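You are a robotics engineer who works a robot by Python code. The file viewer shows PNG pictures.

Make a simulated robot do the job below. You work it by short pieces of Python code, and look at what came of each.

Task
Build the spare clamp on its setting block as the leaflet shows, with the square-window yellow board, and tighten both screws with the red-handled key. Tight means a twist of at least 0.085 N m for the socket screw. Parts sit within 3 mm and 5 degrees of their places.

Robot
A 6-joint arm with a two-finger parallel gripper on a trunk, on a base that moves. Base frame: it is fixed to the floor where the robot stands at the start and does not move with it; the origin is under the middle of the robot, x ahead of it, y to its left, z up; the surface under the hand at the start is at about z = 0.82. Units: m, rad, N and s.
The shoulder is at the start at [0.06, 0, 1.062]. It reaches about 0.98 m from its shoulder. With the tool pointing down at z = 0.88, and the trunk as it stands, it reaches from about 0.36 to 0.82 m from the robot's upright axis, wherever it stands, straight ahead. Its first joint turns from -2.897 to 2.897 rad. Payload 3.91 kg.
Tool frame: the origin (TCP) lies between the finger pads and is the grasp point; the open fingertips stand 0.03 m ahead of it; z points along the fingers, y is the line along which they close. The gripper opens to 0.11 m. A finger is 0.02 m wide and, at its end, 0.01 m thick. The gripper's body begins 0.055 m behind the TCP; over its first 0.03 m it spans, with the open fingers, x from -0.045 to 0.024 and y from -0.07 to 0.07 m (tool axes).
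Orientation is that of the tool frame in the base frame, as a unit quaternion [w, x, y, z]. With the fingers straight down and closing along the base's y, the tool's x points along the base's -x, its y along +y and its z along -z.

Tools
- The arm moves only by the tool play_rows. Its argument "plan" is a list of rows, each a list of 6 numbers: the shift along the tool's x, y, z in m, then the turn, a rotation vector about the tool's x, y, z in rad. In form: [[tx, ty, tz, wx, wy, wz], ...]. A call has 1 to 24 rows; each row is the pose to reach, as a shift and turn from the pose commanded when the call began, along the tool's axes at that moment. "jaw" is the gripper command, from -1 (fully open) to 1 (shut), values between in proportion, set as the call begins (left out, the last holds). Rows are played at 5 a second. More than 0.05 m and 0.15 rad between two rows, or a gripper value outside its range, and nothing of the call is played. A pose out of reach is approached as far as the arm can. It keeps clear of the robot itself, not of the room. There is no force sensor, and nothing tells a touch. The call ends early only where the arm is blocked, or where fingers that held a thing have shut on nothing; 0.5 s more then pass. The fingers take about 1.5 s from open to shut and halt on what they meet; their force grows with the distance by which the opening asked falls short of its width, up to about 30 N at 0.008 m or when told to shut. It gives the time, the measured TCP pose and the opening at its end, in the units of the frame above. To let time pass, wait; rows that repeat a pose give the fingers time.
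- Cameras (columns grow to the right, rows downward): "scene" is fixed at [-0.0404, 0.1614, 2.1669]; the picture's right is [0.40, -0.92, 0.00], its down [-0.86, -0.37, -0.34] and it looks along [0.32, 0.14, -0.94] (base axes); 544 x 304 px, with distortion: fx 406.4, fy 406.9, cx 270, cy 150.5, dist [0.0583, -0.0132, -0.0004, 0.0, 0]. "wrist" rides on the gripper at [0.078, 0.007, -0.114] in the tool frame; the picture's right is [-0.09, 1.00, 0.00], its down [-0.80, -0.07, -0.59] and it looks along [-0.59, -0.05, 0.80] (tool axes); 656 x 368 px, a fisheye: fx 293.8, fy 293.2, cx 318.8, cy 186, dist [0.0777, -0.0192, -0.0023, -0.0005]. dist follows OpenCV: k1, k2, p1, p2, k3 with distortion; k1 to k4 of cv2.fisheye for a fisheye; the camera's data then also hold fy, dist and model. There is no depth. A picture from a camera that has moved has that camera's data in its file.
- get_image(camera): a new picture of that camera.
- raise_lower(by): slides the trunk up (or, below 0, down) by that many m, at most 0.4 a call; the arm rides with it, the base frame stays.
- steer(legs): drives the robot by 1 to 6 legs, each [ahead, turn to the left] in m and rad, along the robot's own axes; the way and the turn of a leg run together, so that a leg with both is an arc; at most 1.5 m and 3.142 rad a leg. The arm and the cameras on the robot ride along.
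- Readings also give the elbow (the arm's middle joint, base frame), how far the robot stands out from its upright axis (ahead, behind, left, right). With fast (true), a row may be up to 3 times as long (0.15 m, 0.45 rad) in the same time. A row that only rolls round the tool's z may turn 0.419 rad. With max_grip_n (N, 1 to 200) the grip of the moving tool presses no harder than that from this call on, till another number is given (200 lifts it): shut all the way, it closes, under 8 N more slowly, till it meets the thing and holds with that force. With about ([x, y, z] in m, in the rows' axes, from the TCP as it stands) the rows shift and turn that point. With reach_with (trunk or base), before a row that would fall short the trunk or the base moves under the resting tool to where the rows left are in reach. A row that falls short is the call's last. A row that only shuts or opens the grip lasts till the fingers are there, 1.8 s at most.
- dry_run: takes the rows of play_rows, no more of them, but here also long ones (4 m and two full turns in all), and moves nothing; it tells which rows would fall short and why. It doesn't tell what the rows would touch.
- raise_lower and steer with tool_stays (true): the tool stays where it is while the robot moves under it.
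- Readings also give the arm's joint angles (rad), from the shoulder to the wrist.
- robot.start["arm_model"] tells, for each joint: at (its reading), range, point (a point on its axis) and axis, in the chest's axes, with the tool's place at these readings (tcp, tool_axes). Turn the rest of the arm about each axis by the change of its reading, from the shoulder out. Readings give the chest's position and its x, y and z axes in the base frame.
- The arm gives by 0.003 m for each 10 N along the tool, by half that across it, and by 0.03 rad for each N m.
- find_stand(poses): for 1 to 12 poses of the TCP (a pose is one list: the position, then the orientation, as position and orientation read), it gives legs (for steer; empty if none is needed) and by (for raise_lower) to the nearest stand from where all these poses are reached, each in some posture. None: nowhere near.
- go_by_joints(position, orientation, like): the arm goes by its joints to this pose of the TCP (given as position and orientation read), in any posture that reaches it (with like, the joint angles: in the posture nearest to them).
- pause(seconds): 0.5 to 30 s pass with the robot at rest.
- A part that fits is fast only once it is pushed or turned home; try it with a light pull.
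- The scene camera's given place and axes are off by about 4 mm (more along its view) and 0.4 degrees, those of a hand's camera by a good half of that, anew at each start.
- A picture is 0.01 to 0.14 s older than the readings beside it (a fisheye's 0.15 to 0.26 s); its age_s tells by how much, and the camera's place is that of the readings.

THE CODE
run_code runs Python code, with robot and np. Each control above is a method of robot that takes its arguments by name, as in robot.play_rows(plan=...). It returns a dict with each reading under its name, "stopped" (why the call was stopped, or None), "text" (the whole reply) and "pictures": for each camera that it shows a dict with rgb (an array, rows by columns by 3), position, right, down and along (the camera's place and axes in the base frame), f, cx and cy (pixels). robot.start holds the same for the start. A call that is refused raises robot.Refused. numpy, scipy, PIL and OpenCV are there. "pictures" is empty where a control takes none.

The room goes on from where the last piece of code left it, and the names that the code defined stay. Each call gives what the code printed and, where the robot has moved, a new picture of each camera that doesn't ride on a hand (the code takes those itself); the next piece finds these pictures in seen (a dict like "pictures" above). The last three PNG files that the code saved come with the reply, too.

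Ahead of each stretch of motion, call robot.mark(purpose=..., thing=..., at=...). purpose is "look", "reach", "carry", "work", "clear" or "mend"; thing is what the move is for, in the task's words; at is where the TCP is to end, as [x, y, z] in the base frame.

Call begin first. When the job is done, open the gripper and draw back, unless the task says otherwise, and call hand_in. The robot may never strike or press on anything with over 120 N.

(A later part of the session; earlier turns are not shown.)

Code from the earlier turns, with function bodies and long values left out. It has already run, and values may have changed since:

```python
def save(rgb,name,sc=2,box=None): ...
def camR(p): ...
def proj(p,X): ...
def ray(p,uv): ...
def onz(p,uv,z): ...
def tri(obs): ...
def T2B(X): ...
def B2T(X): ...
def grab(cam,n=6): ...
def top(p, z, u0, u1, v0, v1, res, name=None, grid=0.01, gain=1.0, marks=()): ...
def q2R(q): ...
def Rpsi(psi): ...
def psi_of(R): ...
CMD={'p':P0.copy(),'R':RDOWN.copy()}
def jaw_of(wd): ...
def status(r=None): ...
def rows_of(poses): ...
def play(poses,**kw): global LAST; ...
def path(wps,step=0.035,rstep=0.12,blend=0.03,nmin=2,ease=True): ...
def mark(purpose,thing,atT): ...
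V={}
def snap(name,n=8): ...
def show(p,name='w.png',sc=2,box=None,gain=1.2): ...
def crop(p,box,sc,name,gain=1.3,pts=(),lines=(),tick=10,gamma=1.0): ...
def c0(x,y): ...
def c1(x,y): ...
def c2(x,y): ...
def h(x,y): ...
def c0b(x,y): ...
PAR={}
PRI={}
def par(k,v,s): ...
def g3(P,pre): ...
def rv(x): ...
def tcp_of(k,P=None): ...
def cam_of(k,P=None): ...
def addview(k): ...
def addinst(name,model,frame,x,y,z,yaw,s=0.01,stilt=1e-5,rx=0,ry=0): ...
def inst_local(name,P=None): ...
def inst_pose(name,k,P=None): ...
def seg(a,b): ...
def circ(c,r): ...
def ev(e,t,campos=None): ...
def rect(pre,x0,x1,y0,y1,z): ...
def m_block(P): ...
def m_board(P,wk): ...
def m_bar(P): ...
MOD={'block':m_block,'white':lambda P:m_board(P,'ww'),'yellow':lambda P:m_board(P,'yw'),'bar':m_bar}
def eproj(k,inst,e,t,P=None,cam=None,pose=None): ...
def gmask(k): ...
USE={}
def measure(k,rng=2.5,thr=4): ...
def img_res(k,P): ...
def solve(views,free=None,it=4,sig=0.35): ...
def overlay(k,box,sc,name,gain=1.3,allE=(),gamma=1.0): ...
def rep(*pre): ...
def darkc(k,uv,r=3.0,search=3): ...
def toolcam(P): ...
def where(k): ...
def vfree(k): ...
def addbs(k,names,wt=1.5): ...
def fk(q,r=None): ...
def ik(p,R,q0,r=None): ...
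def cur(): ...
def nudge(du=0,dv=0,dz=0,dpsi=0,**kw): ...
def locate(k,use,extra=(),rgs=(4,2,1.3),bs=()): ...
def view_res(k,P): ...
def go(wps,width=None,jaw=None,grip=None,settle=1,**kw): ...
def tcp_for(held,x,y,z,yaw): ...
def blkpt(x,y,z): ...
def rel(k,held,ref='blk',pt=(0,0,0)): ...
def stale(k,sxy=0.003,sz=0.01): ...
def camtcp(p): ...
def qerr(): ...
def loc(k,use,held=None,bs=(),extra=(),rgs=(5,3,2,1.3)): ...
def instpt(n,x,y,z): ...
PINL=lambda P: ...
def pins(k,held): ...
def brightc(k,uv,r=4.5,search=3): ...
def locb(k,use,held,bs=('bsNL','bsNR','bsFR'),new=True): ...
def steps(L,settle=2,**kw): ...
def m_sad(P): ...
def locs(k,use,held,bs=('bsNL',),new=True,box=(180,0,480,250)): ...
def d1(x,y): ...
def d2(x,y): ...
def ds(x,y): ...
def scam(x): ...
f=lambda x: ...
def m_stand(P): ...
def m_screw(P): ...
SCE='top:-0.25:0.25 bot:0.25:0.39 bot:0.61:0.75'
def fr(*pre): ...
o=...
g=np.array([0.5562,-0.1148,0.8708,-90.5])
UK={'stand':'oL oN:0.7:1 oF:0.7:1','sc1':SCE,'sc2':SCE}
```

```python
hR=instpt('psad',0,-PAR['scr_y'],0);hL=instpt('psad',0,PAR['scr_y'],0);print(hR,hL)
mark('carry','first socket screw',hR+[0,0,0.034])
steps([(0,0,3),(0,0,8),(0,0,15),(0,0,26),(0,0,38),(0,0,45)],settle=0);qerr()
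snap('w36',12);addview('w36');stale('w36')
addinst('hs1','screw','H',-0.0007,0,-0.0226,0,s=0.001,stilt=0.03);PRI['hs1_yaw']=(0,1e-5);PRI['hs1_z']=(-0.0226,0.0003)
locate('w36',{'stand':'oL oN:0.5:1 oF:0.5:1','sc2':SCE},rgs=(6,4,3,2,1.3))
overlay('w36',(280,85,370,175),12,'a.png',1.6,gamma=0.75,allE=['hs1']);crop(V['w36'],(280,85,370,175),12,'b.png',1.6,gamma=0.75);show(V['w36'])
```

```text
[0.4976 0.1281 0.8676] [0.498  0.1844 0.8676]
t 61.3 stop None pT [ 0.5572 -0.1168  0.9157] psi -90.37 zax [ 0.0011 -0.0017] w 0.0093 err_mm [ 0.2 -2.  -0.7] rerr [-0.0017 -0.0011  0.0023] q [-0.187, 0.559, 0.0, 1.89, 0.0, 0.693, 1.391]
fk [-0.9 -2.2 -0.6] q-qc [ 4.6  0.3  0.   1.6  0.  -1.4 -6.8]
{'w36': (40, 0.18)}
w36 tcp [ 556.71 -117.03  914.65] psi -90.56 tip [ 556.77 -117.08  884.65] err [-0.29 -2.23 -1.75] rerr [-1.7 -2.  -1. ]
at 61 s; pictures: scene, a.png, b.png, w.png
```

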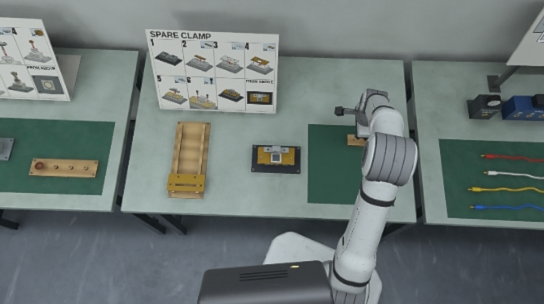

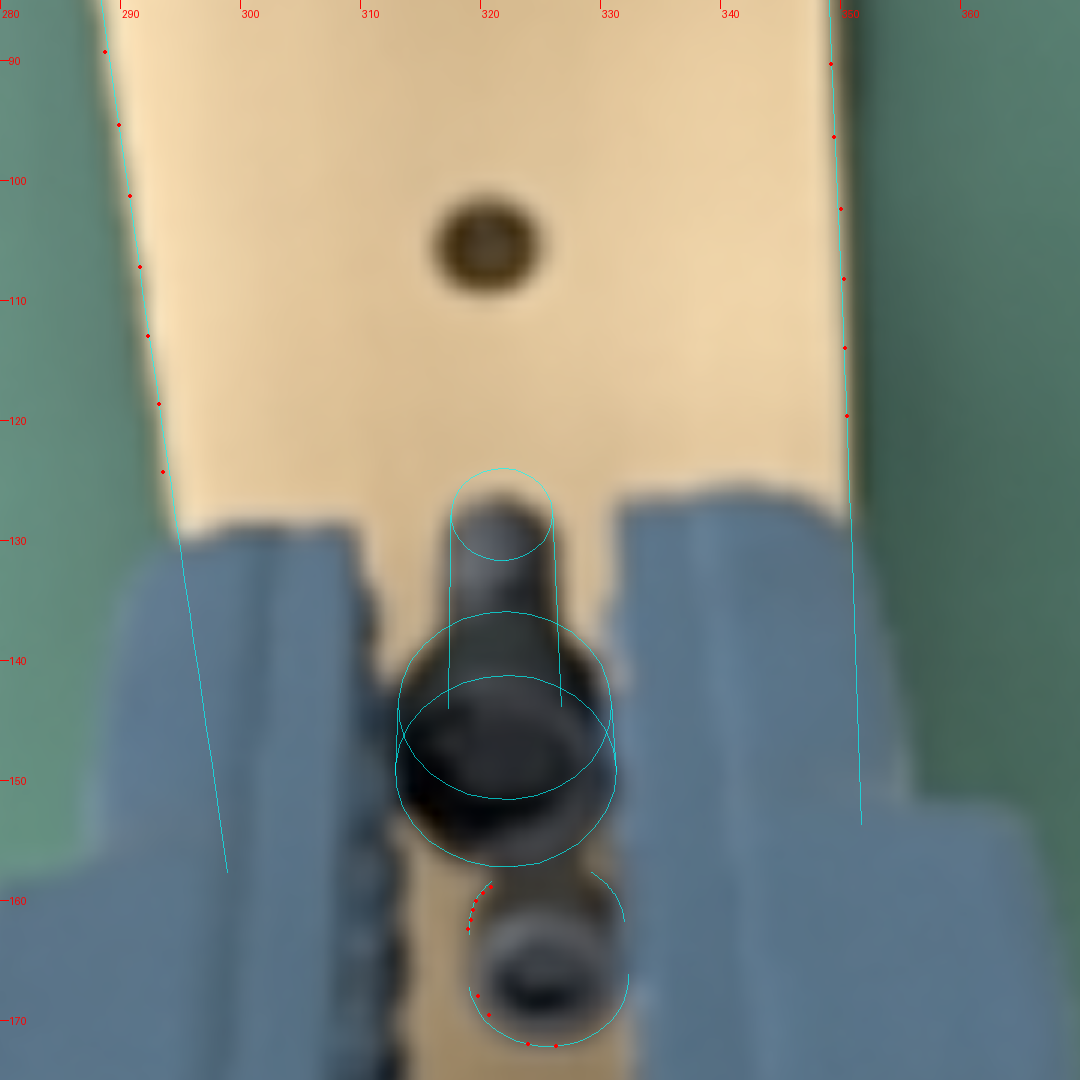

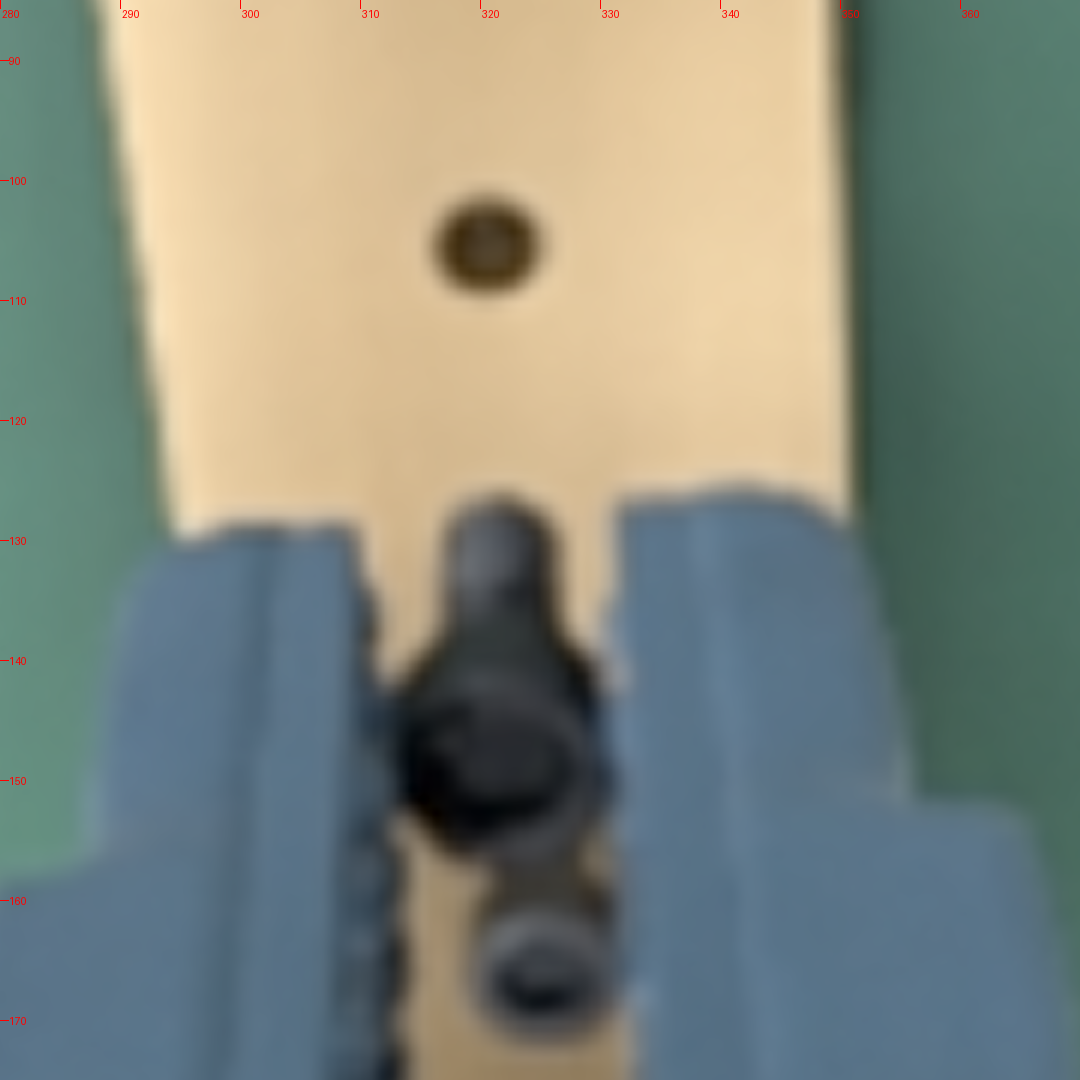

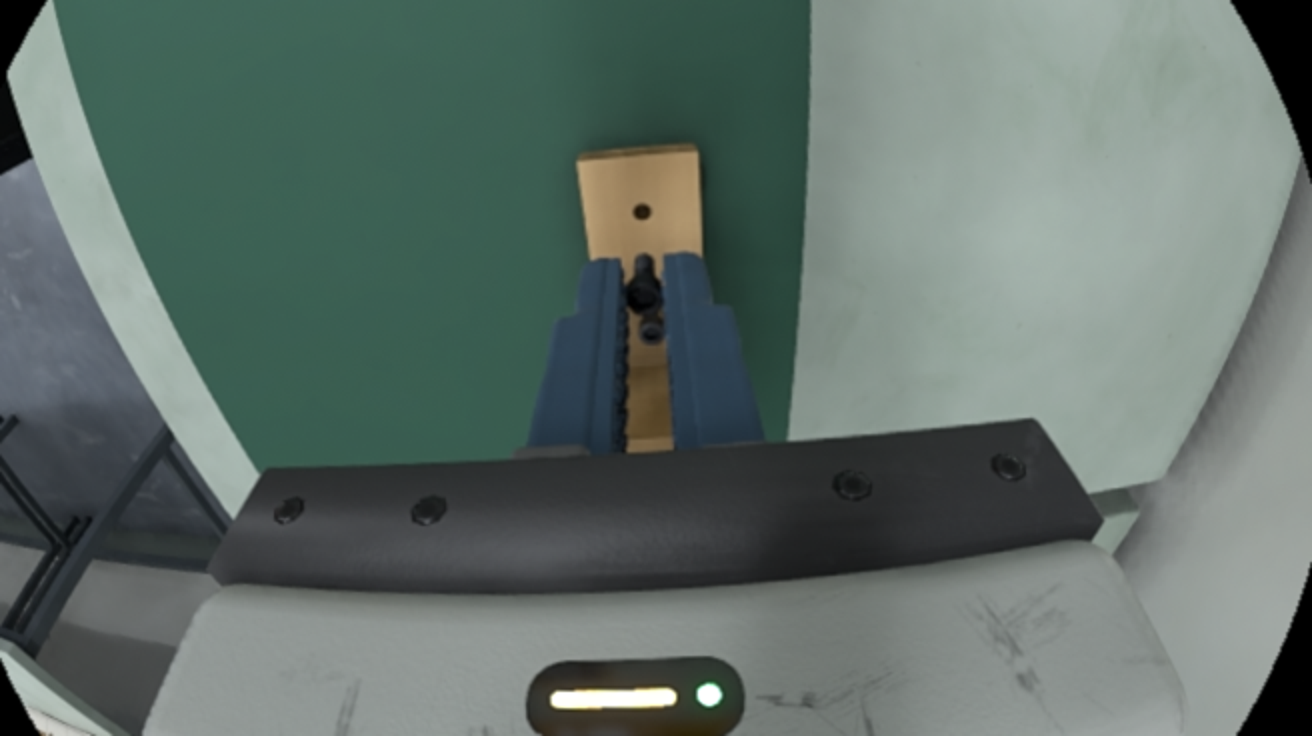

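```python
def nomask(k,box):
    m=gmask(k);m[box[1]:box[3],box[0]:box[2]]=0
PAR['C_L']=0.017;PRI['hs1_ry']=(0,0.01)
HS='tip:0.27:0.73 s+:0.5:1 s-:0.5:1 bot:0.29:0.39 bot:0.61:0.71'
nomask('w36',(312,120,331,160))
def measure_min(): pass
locate('w36',{'stand':'oL oN:0.5:1 oF:0.5:1 h1','hs1':HS+' top:-0.2:-0.06'},extra=['hs1_','C_L','C_s','K_hr','K_e','stand_y'],rgs=(2,1.3,1.3))
print(instpt('stand',0,0,0),g3(PAR,'sc1_'))
def tipH(n): return instpt(n,0,0,-PAR['C_h']-PAR['C_L'])
print(tipH('hs1'))
overlay('w36',(280,85,370,175),12,'b.png',1.6,gamma=0.75)
psi=-90.5
tg=np.r_[hR+[0.0001,0,0.004]-rv([0,0,np.radians(psi)])@tipH('hs1'),psi];print(tg)
c=cur()
go([c+[0,0.01,0.035,0],tg+[0,0.0005,0.03,0],tg+[0.0003,0.0012,0,0]],step=0.033,settle=3,blend=0.03);qerr()
snap('w37');addview('w37');stale('w37',0.002,0.003)
U4={'blk':'PN PF','qyb':'oN wL','qwb':'wL wN wF','psad':'eL nL fL hL'}
locate('w37',U4,rgs=(5,3,2,1.3))
overlay('w37',(190,0,400,200),6,'a.png',1.2,allE=['hs1','psad'])
crop(V['w37'],(280,85,370,175),12,'c.png',1.3,gamma=0.75)
```

```text
{'w36': (70, 0.09)}
w36 tcp [ 556.83 -116.75  914.53] psi -90.37 tip [ 556.86 -116.8   884.53] err [-0.17 -1.95 -1.87] rerr [-1.6 -1.   2.3]
K_e 20.10(0.14)  C_s 2.90(0.09)  C_L 16.68(0.55)  K_hr 2.97(0.07)  stand_y -115.13(2.89)  stand_yaw -0.24(0.30)  hs1_x -0.50(0.18)  hs1_y -0.05(0.09)  hs1_z -22.68(0.29)  hs1_rx -7.89(6.50)  hs1_ry -4.95(9.76)
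[ 0.5564 -0.1151  0.8319] [ 0.5564 -0.1157  0.8473]
[-0.0004 -0.0002 -0.0453]
[  0.4979   0.1277   0.9169 -90.5   ]
t 64.1 stop None pT [0.4988 0.1262 0.9176] psi -90.37 zax [0. 0.] w 0.0093 err_mm [ 0.6 -2.7  0.7] rerr [0.     0.     0.0023] q [-0.698, 0.482, 0.0, 2.03, -0.002, 0.63, 1.902]
fk [ 0.3 -2.7  0.5] q-qc [ 5.  -1.9  0.   1.3 -2.   1.2 -7.2]
{'w37': (111, 0.19)}
w37 tcp [498.63 126.84 917.36] psi -90.40 tip [498.68 126.83 887.36] err [ 0.4  -2.04  0.5 ] rerr [-0.3 -1.4  1.8]
at 64 s; pictures: scene, b.png, a.png, c.png
```

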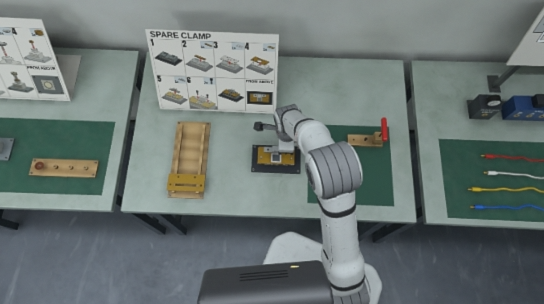

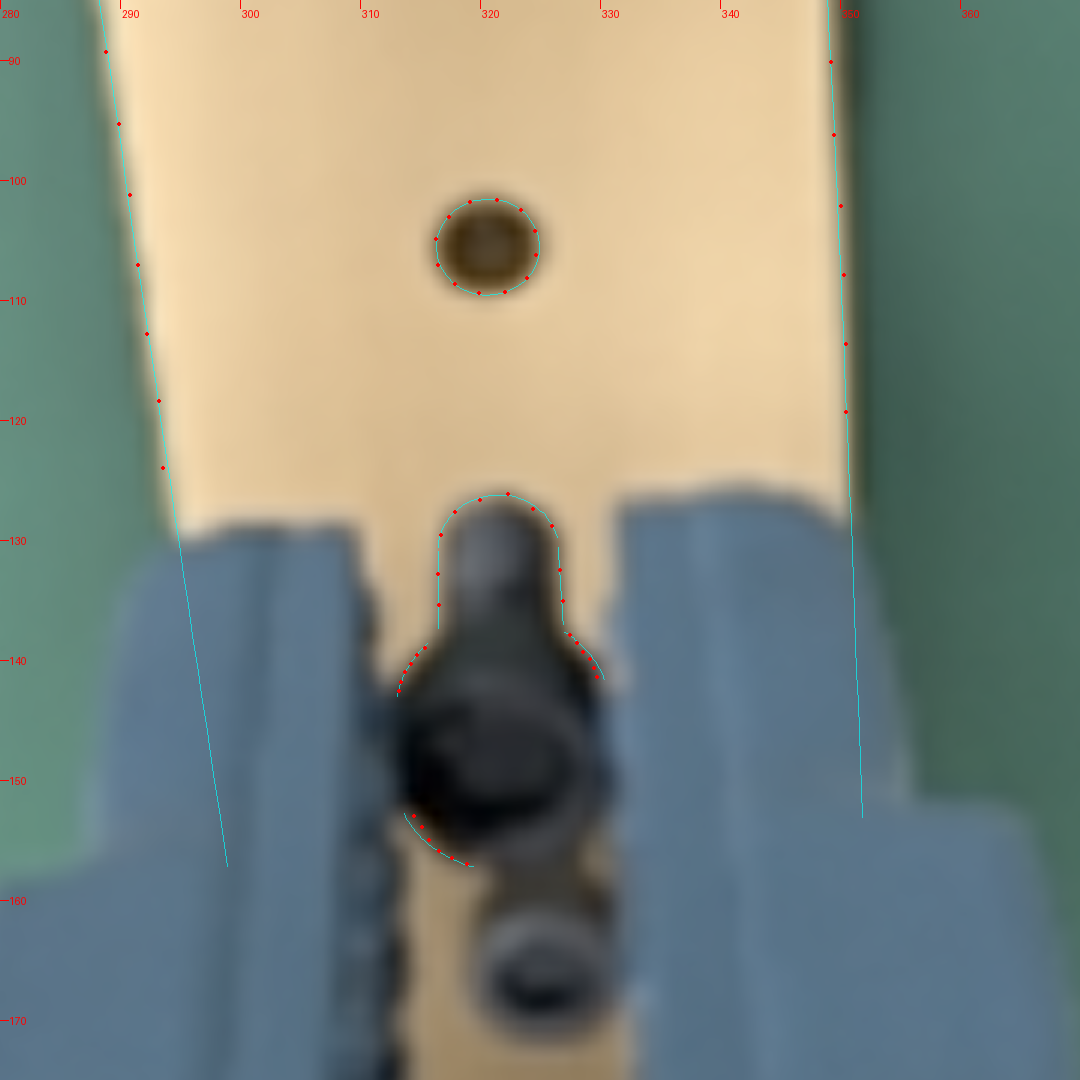

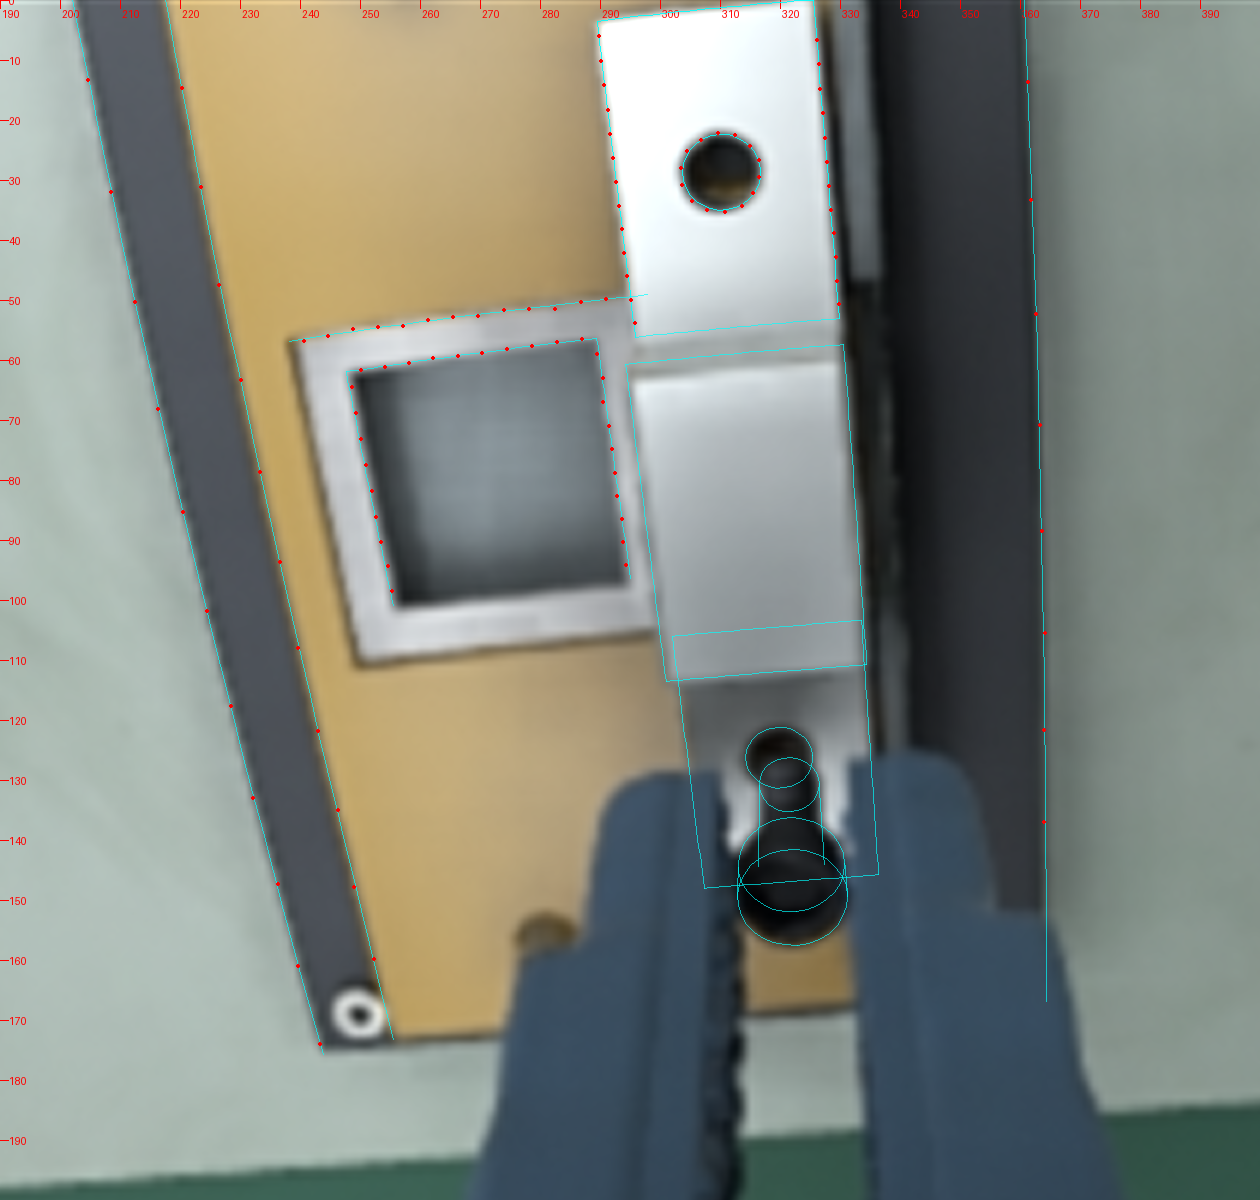

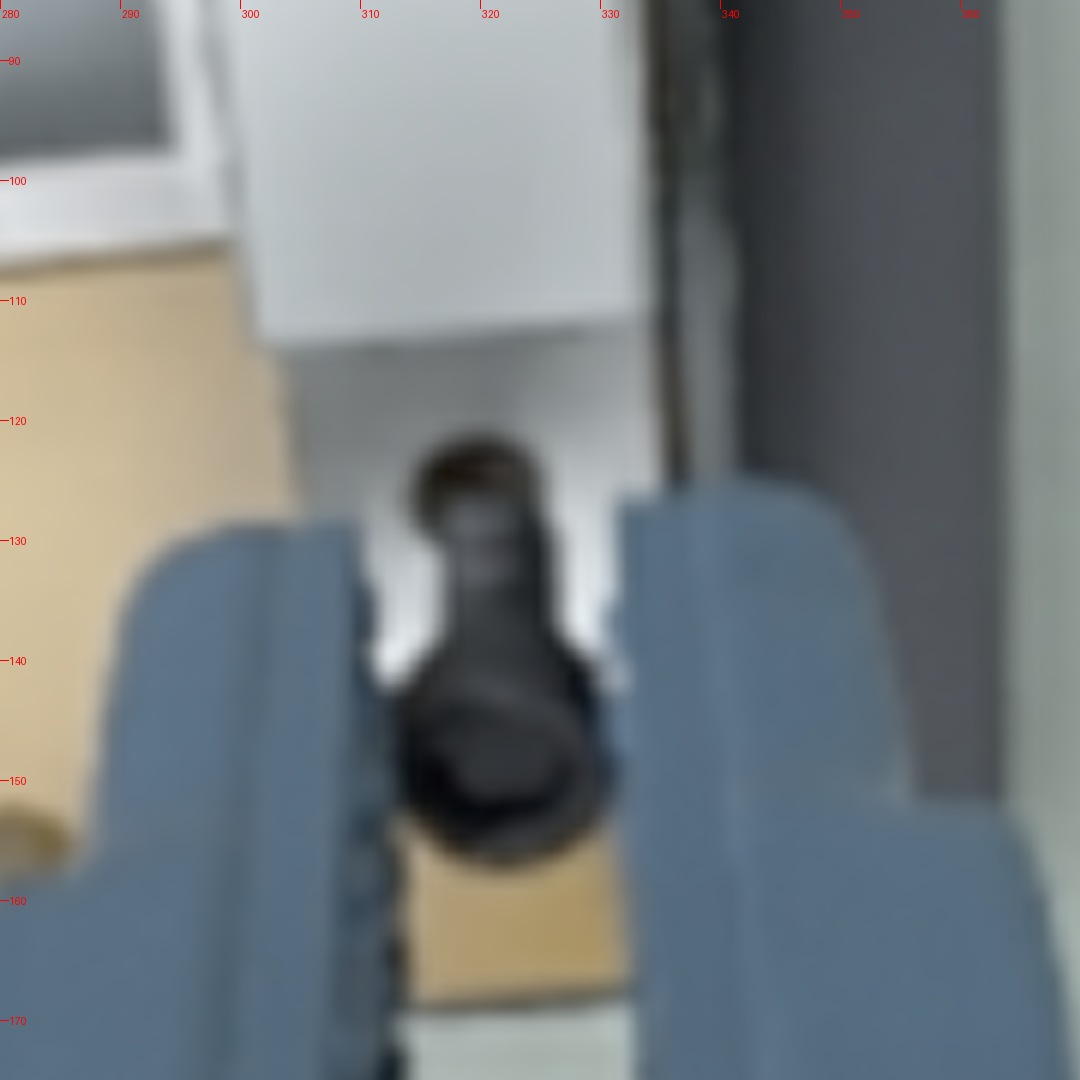

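```python
def tiprel(k,held,side):
    o,R=inst_pose(held,k);t=B2T(o+R@np.array([0,0,-PAR['C_h']-PAR['C_L']]))
    d=(t-instpt('psad',0,side*PAR['scr_y'],0))*1000
    print('tip-hole',np.round(d,2),'tip-nut',np.round((t-instpt('pbar',0,side*PAR['scr_y'],0))*1000,2),'axis',np.round(B2T(R[:,2])[:2]*1000,1));return d
d=tiprel('w37','hs1',-1)
nudge(-0.6,0.5,-2.6,settle=3);qerr()
def locq(k,use,held,side,extra=()):
    snap(k);addview(k);stale(k,0.002,0.003);locate(k,use,rgs=(5,3,2,1.3))
    if extra: locate(k,use,extra=extra,rgs=(2,1.3))
    overlay(k,(280,85,370,175),12,'a.png',1.3,gamma=0.75,allE=[held]);crop(V[k],(280,85,370,175),12,'c.png',1.3,gamma=0.75)
    return tiprel(k,held,side)
U4['psad']='nL fL hL'
d=locq('w38',U4,'hs1',-1)
```

```text
tip-hole [ 0.86 -0.85  4.5 ] tip-nut [ 0.46 -0.55 17.16] axis [6.5 5.2]
t 65.0 stop None pT [0.4994 0.1259 0.915 ] psi -90.37 zax [0. 0.] w 0.0093 err_mm [ 1.7 -3.5  0.7] rerr [0.     0.     0.0023] q [-0.698, 0.487, 0.0, 2.03, -0.002, 0.623, 1.902]
fk [ 1.5 -2.9  0.8] q-qc [ 6.5 -1.2  0.  -1.  -2.   0.8 -8.6]
{'w38': (113, 0.21)}
w38 tcp [498.95 126.66 914.91] psi -90.41 tip [498.98 126.68 884.91] err [ 1.31 -2.71  0.65] rerr [ 0.5 -1.3  1.6]
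tip-hole [ 1.17 -0.99  2.04] tip-nut [ 0.76 -0.68 14.7 ] axis [6.6 4.4]
at 65 s; pictures: scene, a.png, c.png
```

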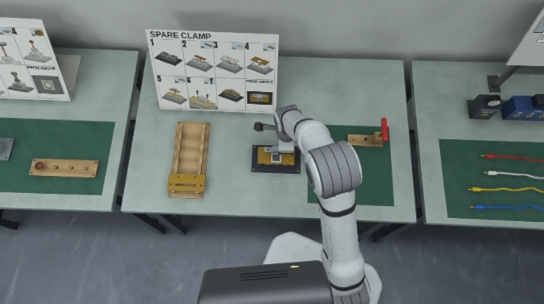

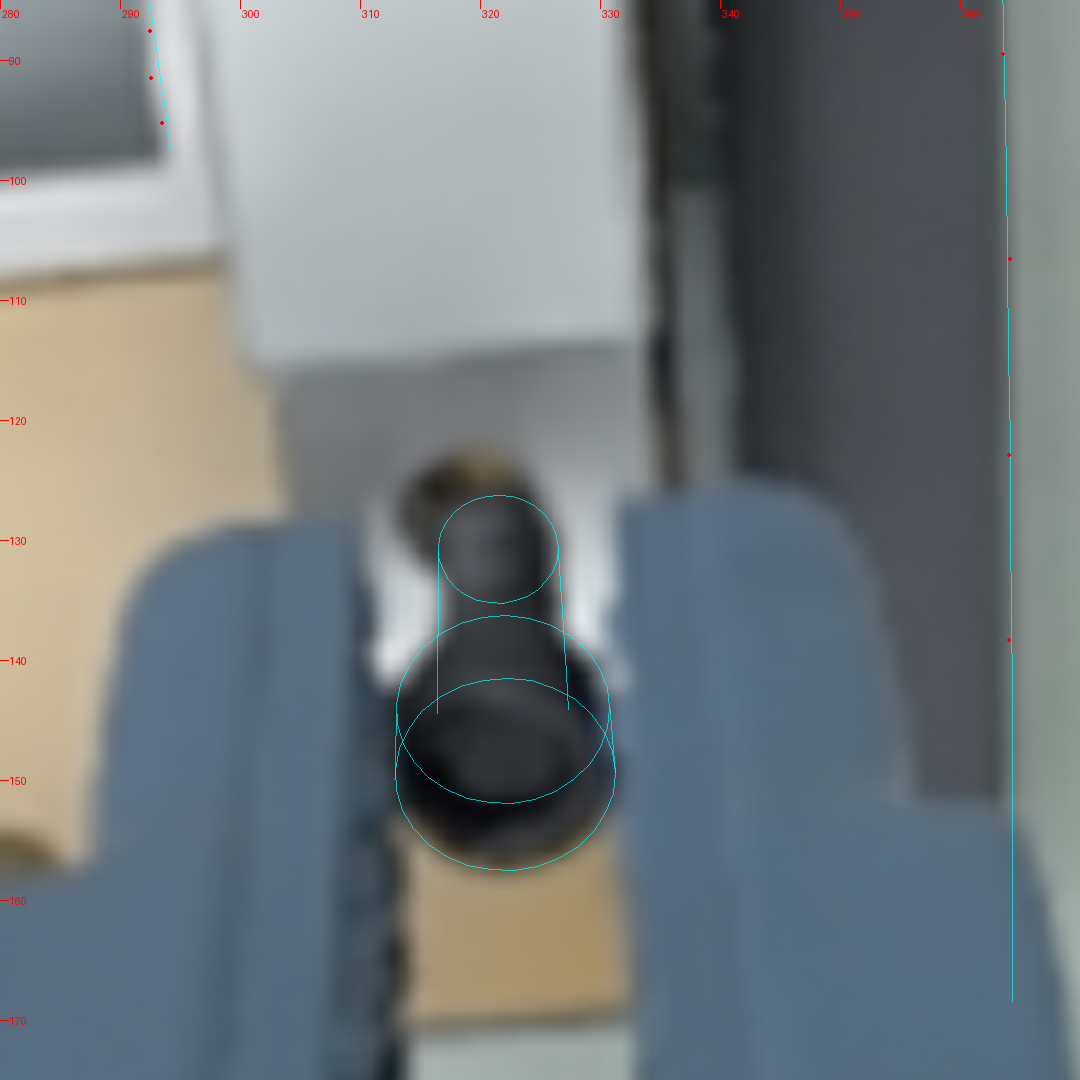

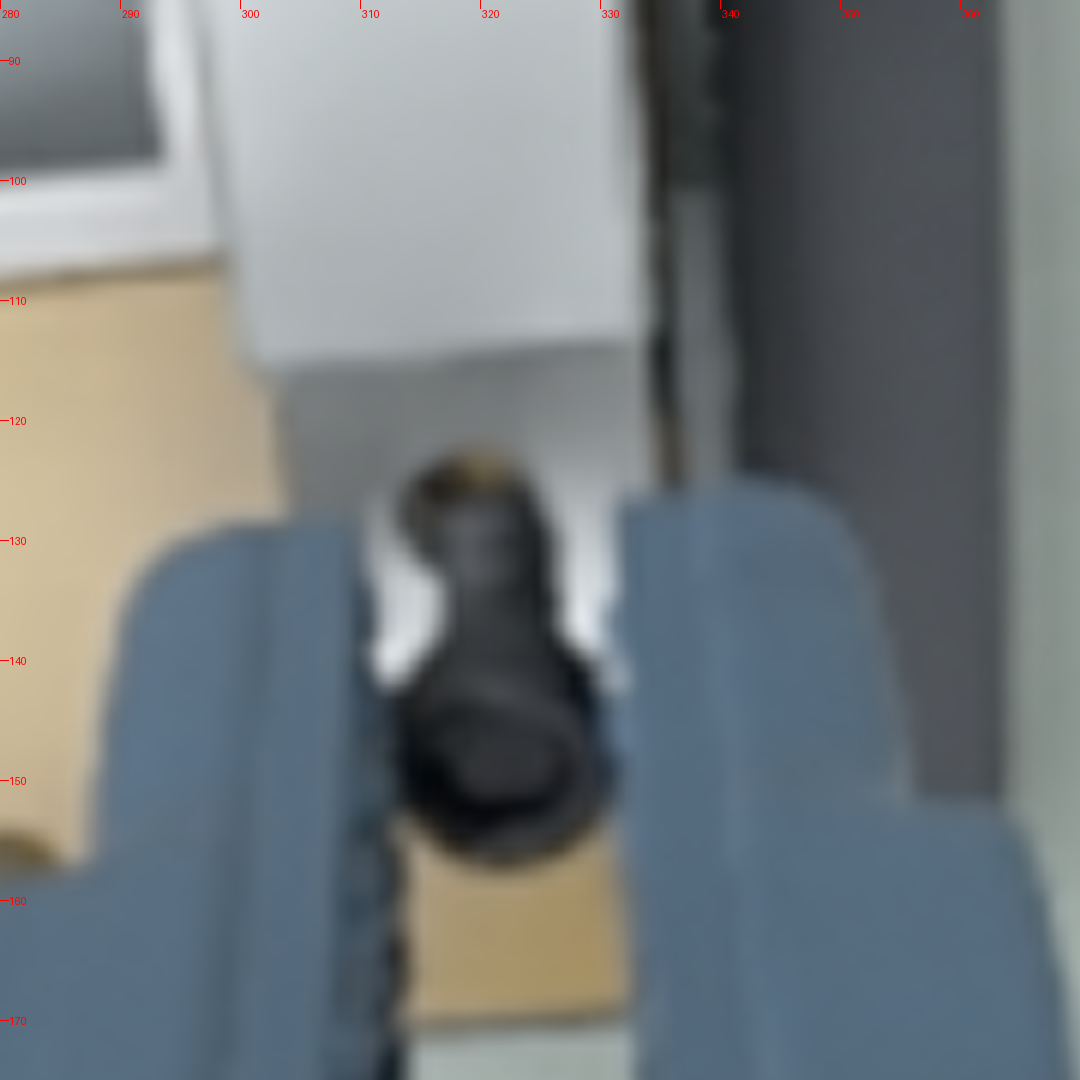

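```python
nudge(-0.75,0.65,-0.5,settle=3);qerr()
d=locq('w39',U4,'hs1',-1)
```

```text
t 65.9 stop None pT [0.4966 0.1289 0.9143] psi -90.37 zax [0. 0.] w 0.0093 err_mm [-0.3 -1.1  0.5] rerr [0.     0.     0.0023] q [-0.703, 0.487, 0.0, 2.035, -0.002, 0.62, 1.908]
fk [-0.2 -1.9  0.1] q-qc [ 3.3 -1.3  0.   2.2 -2.  -0.2 -4.5]
{'w39': (113, 0.21)}
w39 tcp [496.74 128.46 913.62] psi -90.47 tip [496.83 128.53 883.62] err [-0.14 -1.56 -0.14] rerr [ 2.5 -2.8  0.5]
tip-hole [-0.97  0.9   0.76] tip-nut [-1.37  1.2  13.41] axis [5.1 2.4]
at 66 s; pictures: scene, a.png, c.png
```

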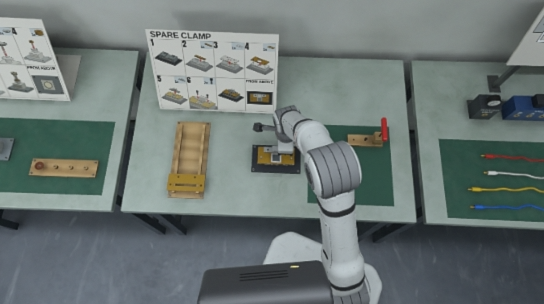

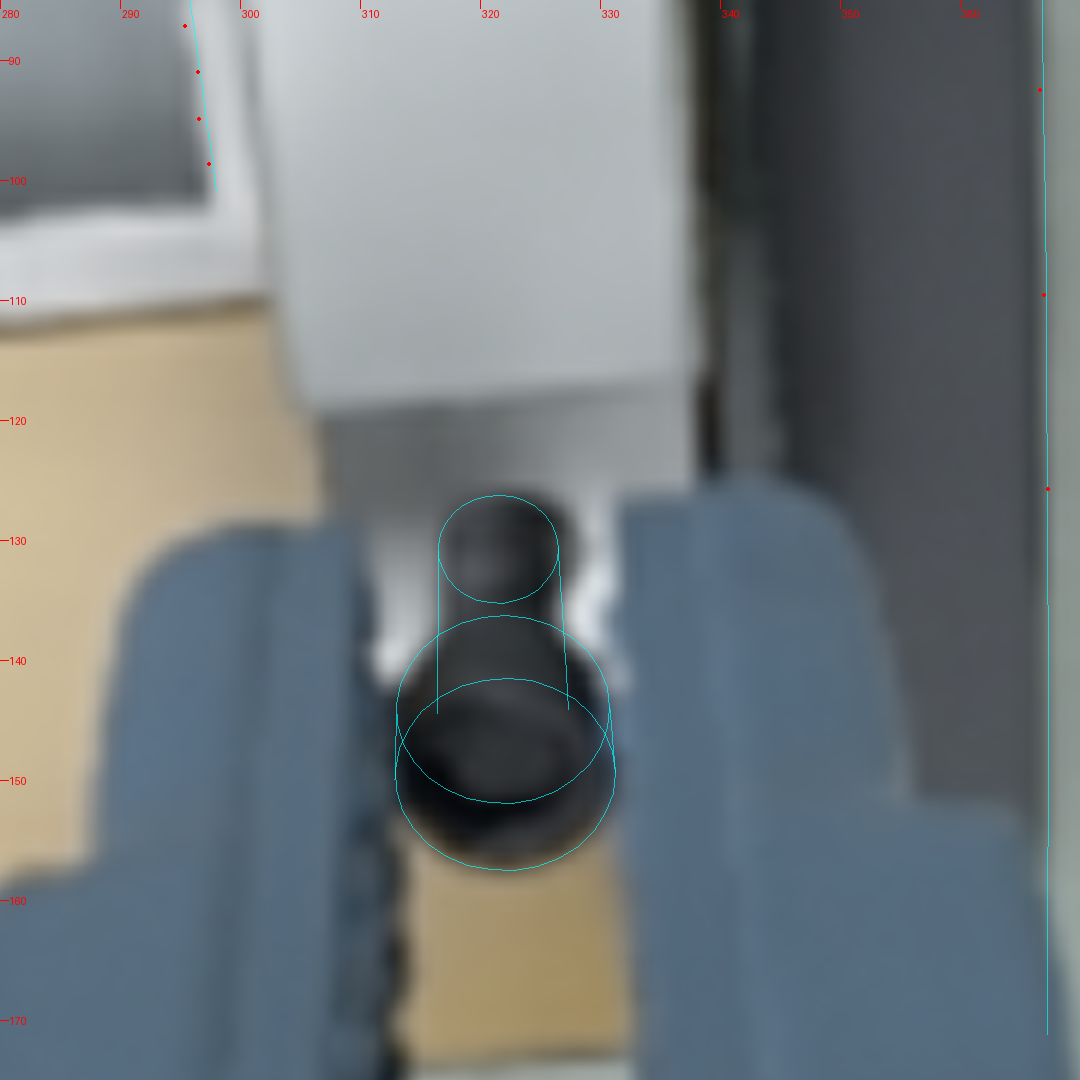

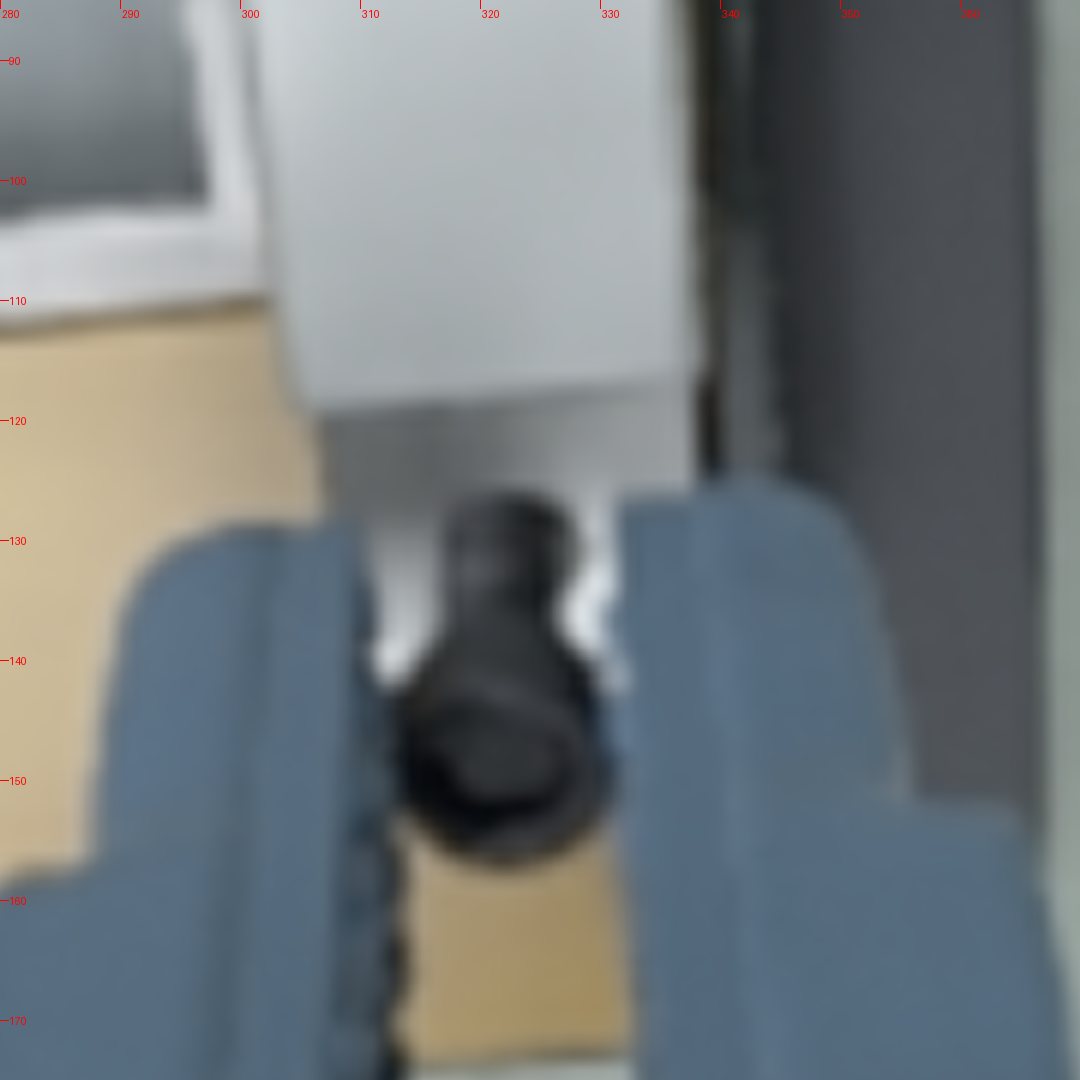

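```python
LW=0.205
def fine_pose(du,dv,dz,Lt,base=None):
    p,R=base or (CMD['p'],CMD['R']);wc=p-LW*R[:,2];arm=(LW+Lt)*R[:,2];d=T2B([du/1000,dv/1000,0])
    arm_v=np.array([0,0,arm[2]]);Q=rv(np.cross(arm_v,d)/arm_v.dot(arm_v))
    return wc+Q@(p-wc)+[0,0,dz/1000],Q@R
def fine(L,Lt=0.045,settle=2,**kw):
    ps=[fine_pose(*d,Lt) for d in L];r=play(ps+[ps[-1]]*settle,**kw);qerr();return r
fine([(1.05,-0.9,0)])
d=locq('w40',U4,'hs1',-1)
```

```text
t 66.6 stop None pT [0.4979 0.1273 0.9133] psi -90.37 zax [0. 0.] w 0.0093 err_mm [ 0.1 -2.  -0.5] rerr [0.0036 0.0042 0.0023] q [-0.7, 0.489, 0.0, 2.032, -0.002, 0.62, 1.904]
fk [ 0.5 -2.2 -0.1] q-qc [  6.3   0.7   0.   -0.8   6.2   2.5 -15.2]
{'w40': (113, 0.23)}
w40 tcp [498.13 127.35 913.27] psi -90.51 tip [498.17 127.41 883.27] err [ 0.38 -1.93 -0.49] rerr [ 5.5  2.8 -0.1]
tip-hole [ 0.36 -0.24  0.41] tip-nut [-0.04  0.07 13.07] axis [6.5 3. ]
at 67 s; pictures: scene, a.png, c.png
```

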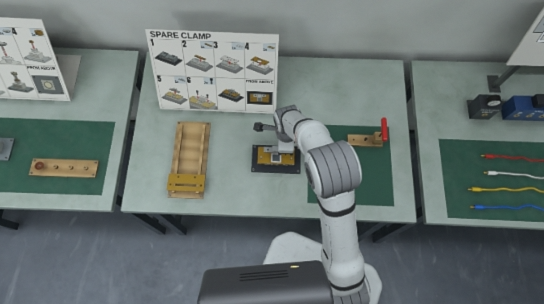

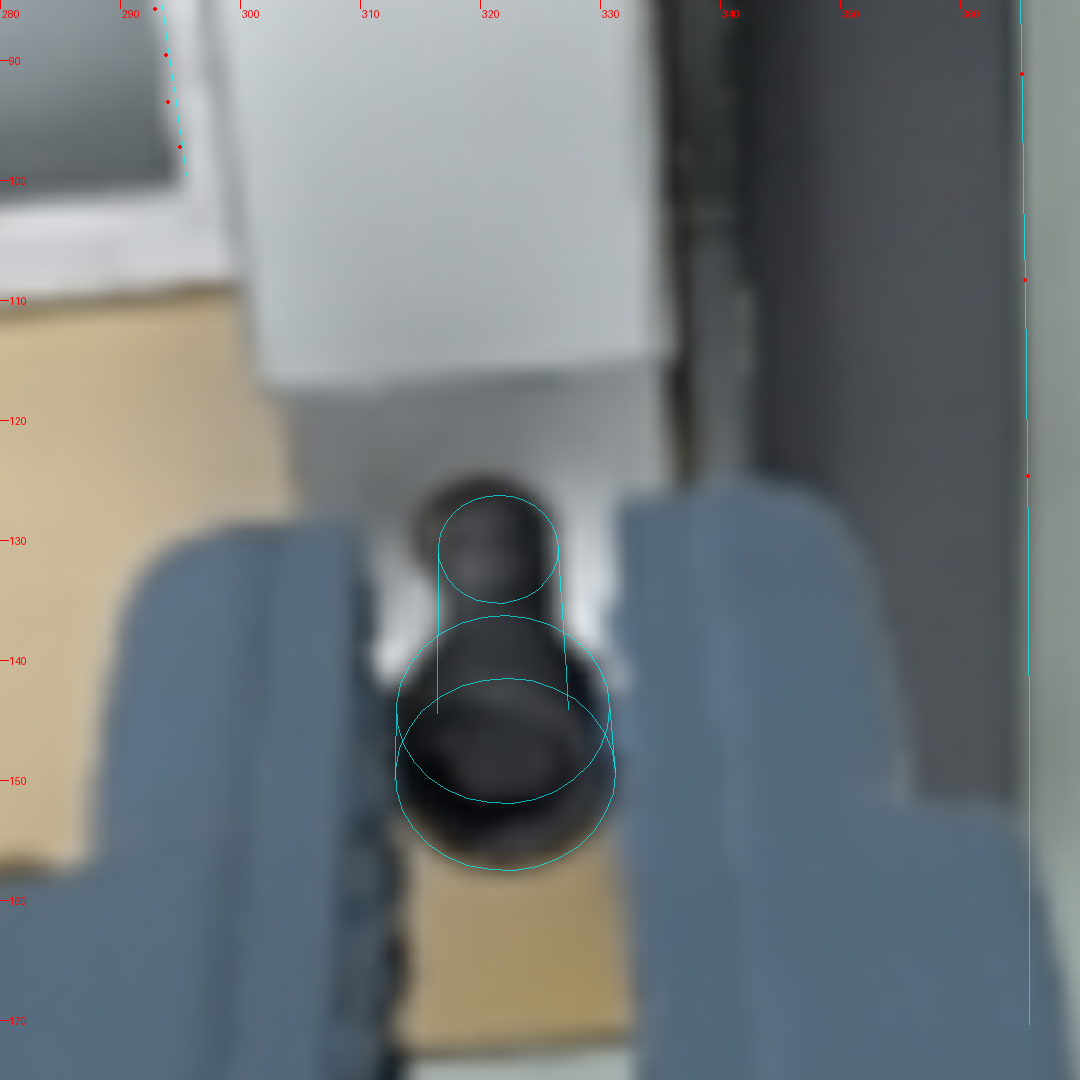

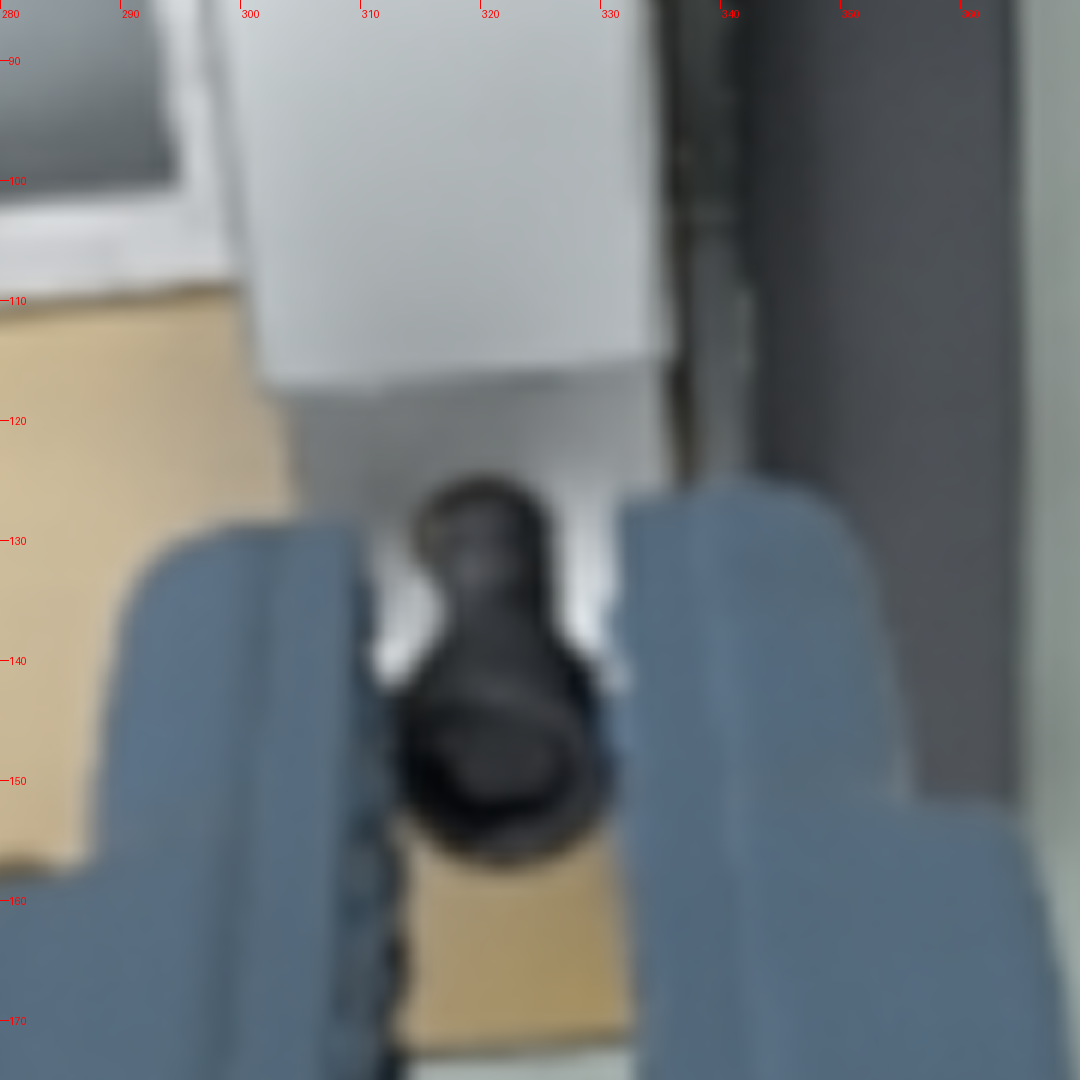

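```python
def shift(L,settle=2,**kw):
    ps=[(CMD['p']+T2B(np.array(d[:3])/1000),CMD['R']) for d in L];r=play(ps+[ps[-1]]*settle,**kw);qerr();return r
shift([(0,0,-1.5),(0,0,-3.5),(0,0,-5.5)])
d=locq('w41',U4,'hs1',-1)
```

```text
t 67.7 stop None pT [0.4972 0.1284 0.907 ] psi -90.37 zax [-0.0005 -0.0028] w 0.0093 err_mm [-0.5 -0.9 -1.3] rerr [0.0008 0.0047 0.0023] q [-0.703, 0.499, 0.0, 2.035, -0.002, 0.607, 1.908]
fk [-0.2 -0.9 -0. ] q-qc [  3.3  -0.    0.    0.1   6.4   2.3 -11.4]
{'w41': (115, 0.21)}
w41 tcp [497.57 128.34 907.97] psi -90.41 tip [497.57 128.33 877.97] err [-0.18 -0.95 -0.29] rerr [3.3 4.1 1.6]
tip-hole [-0.26  0.65 -4.89] tip-nut [-0.67  0.95  7.77] axis [7.8 5.2]
at 68 s; pictures: scene, a.png, c.png
```

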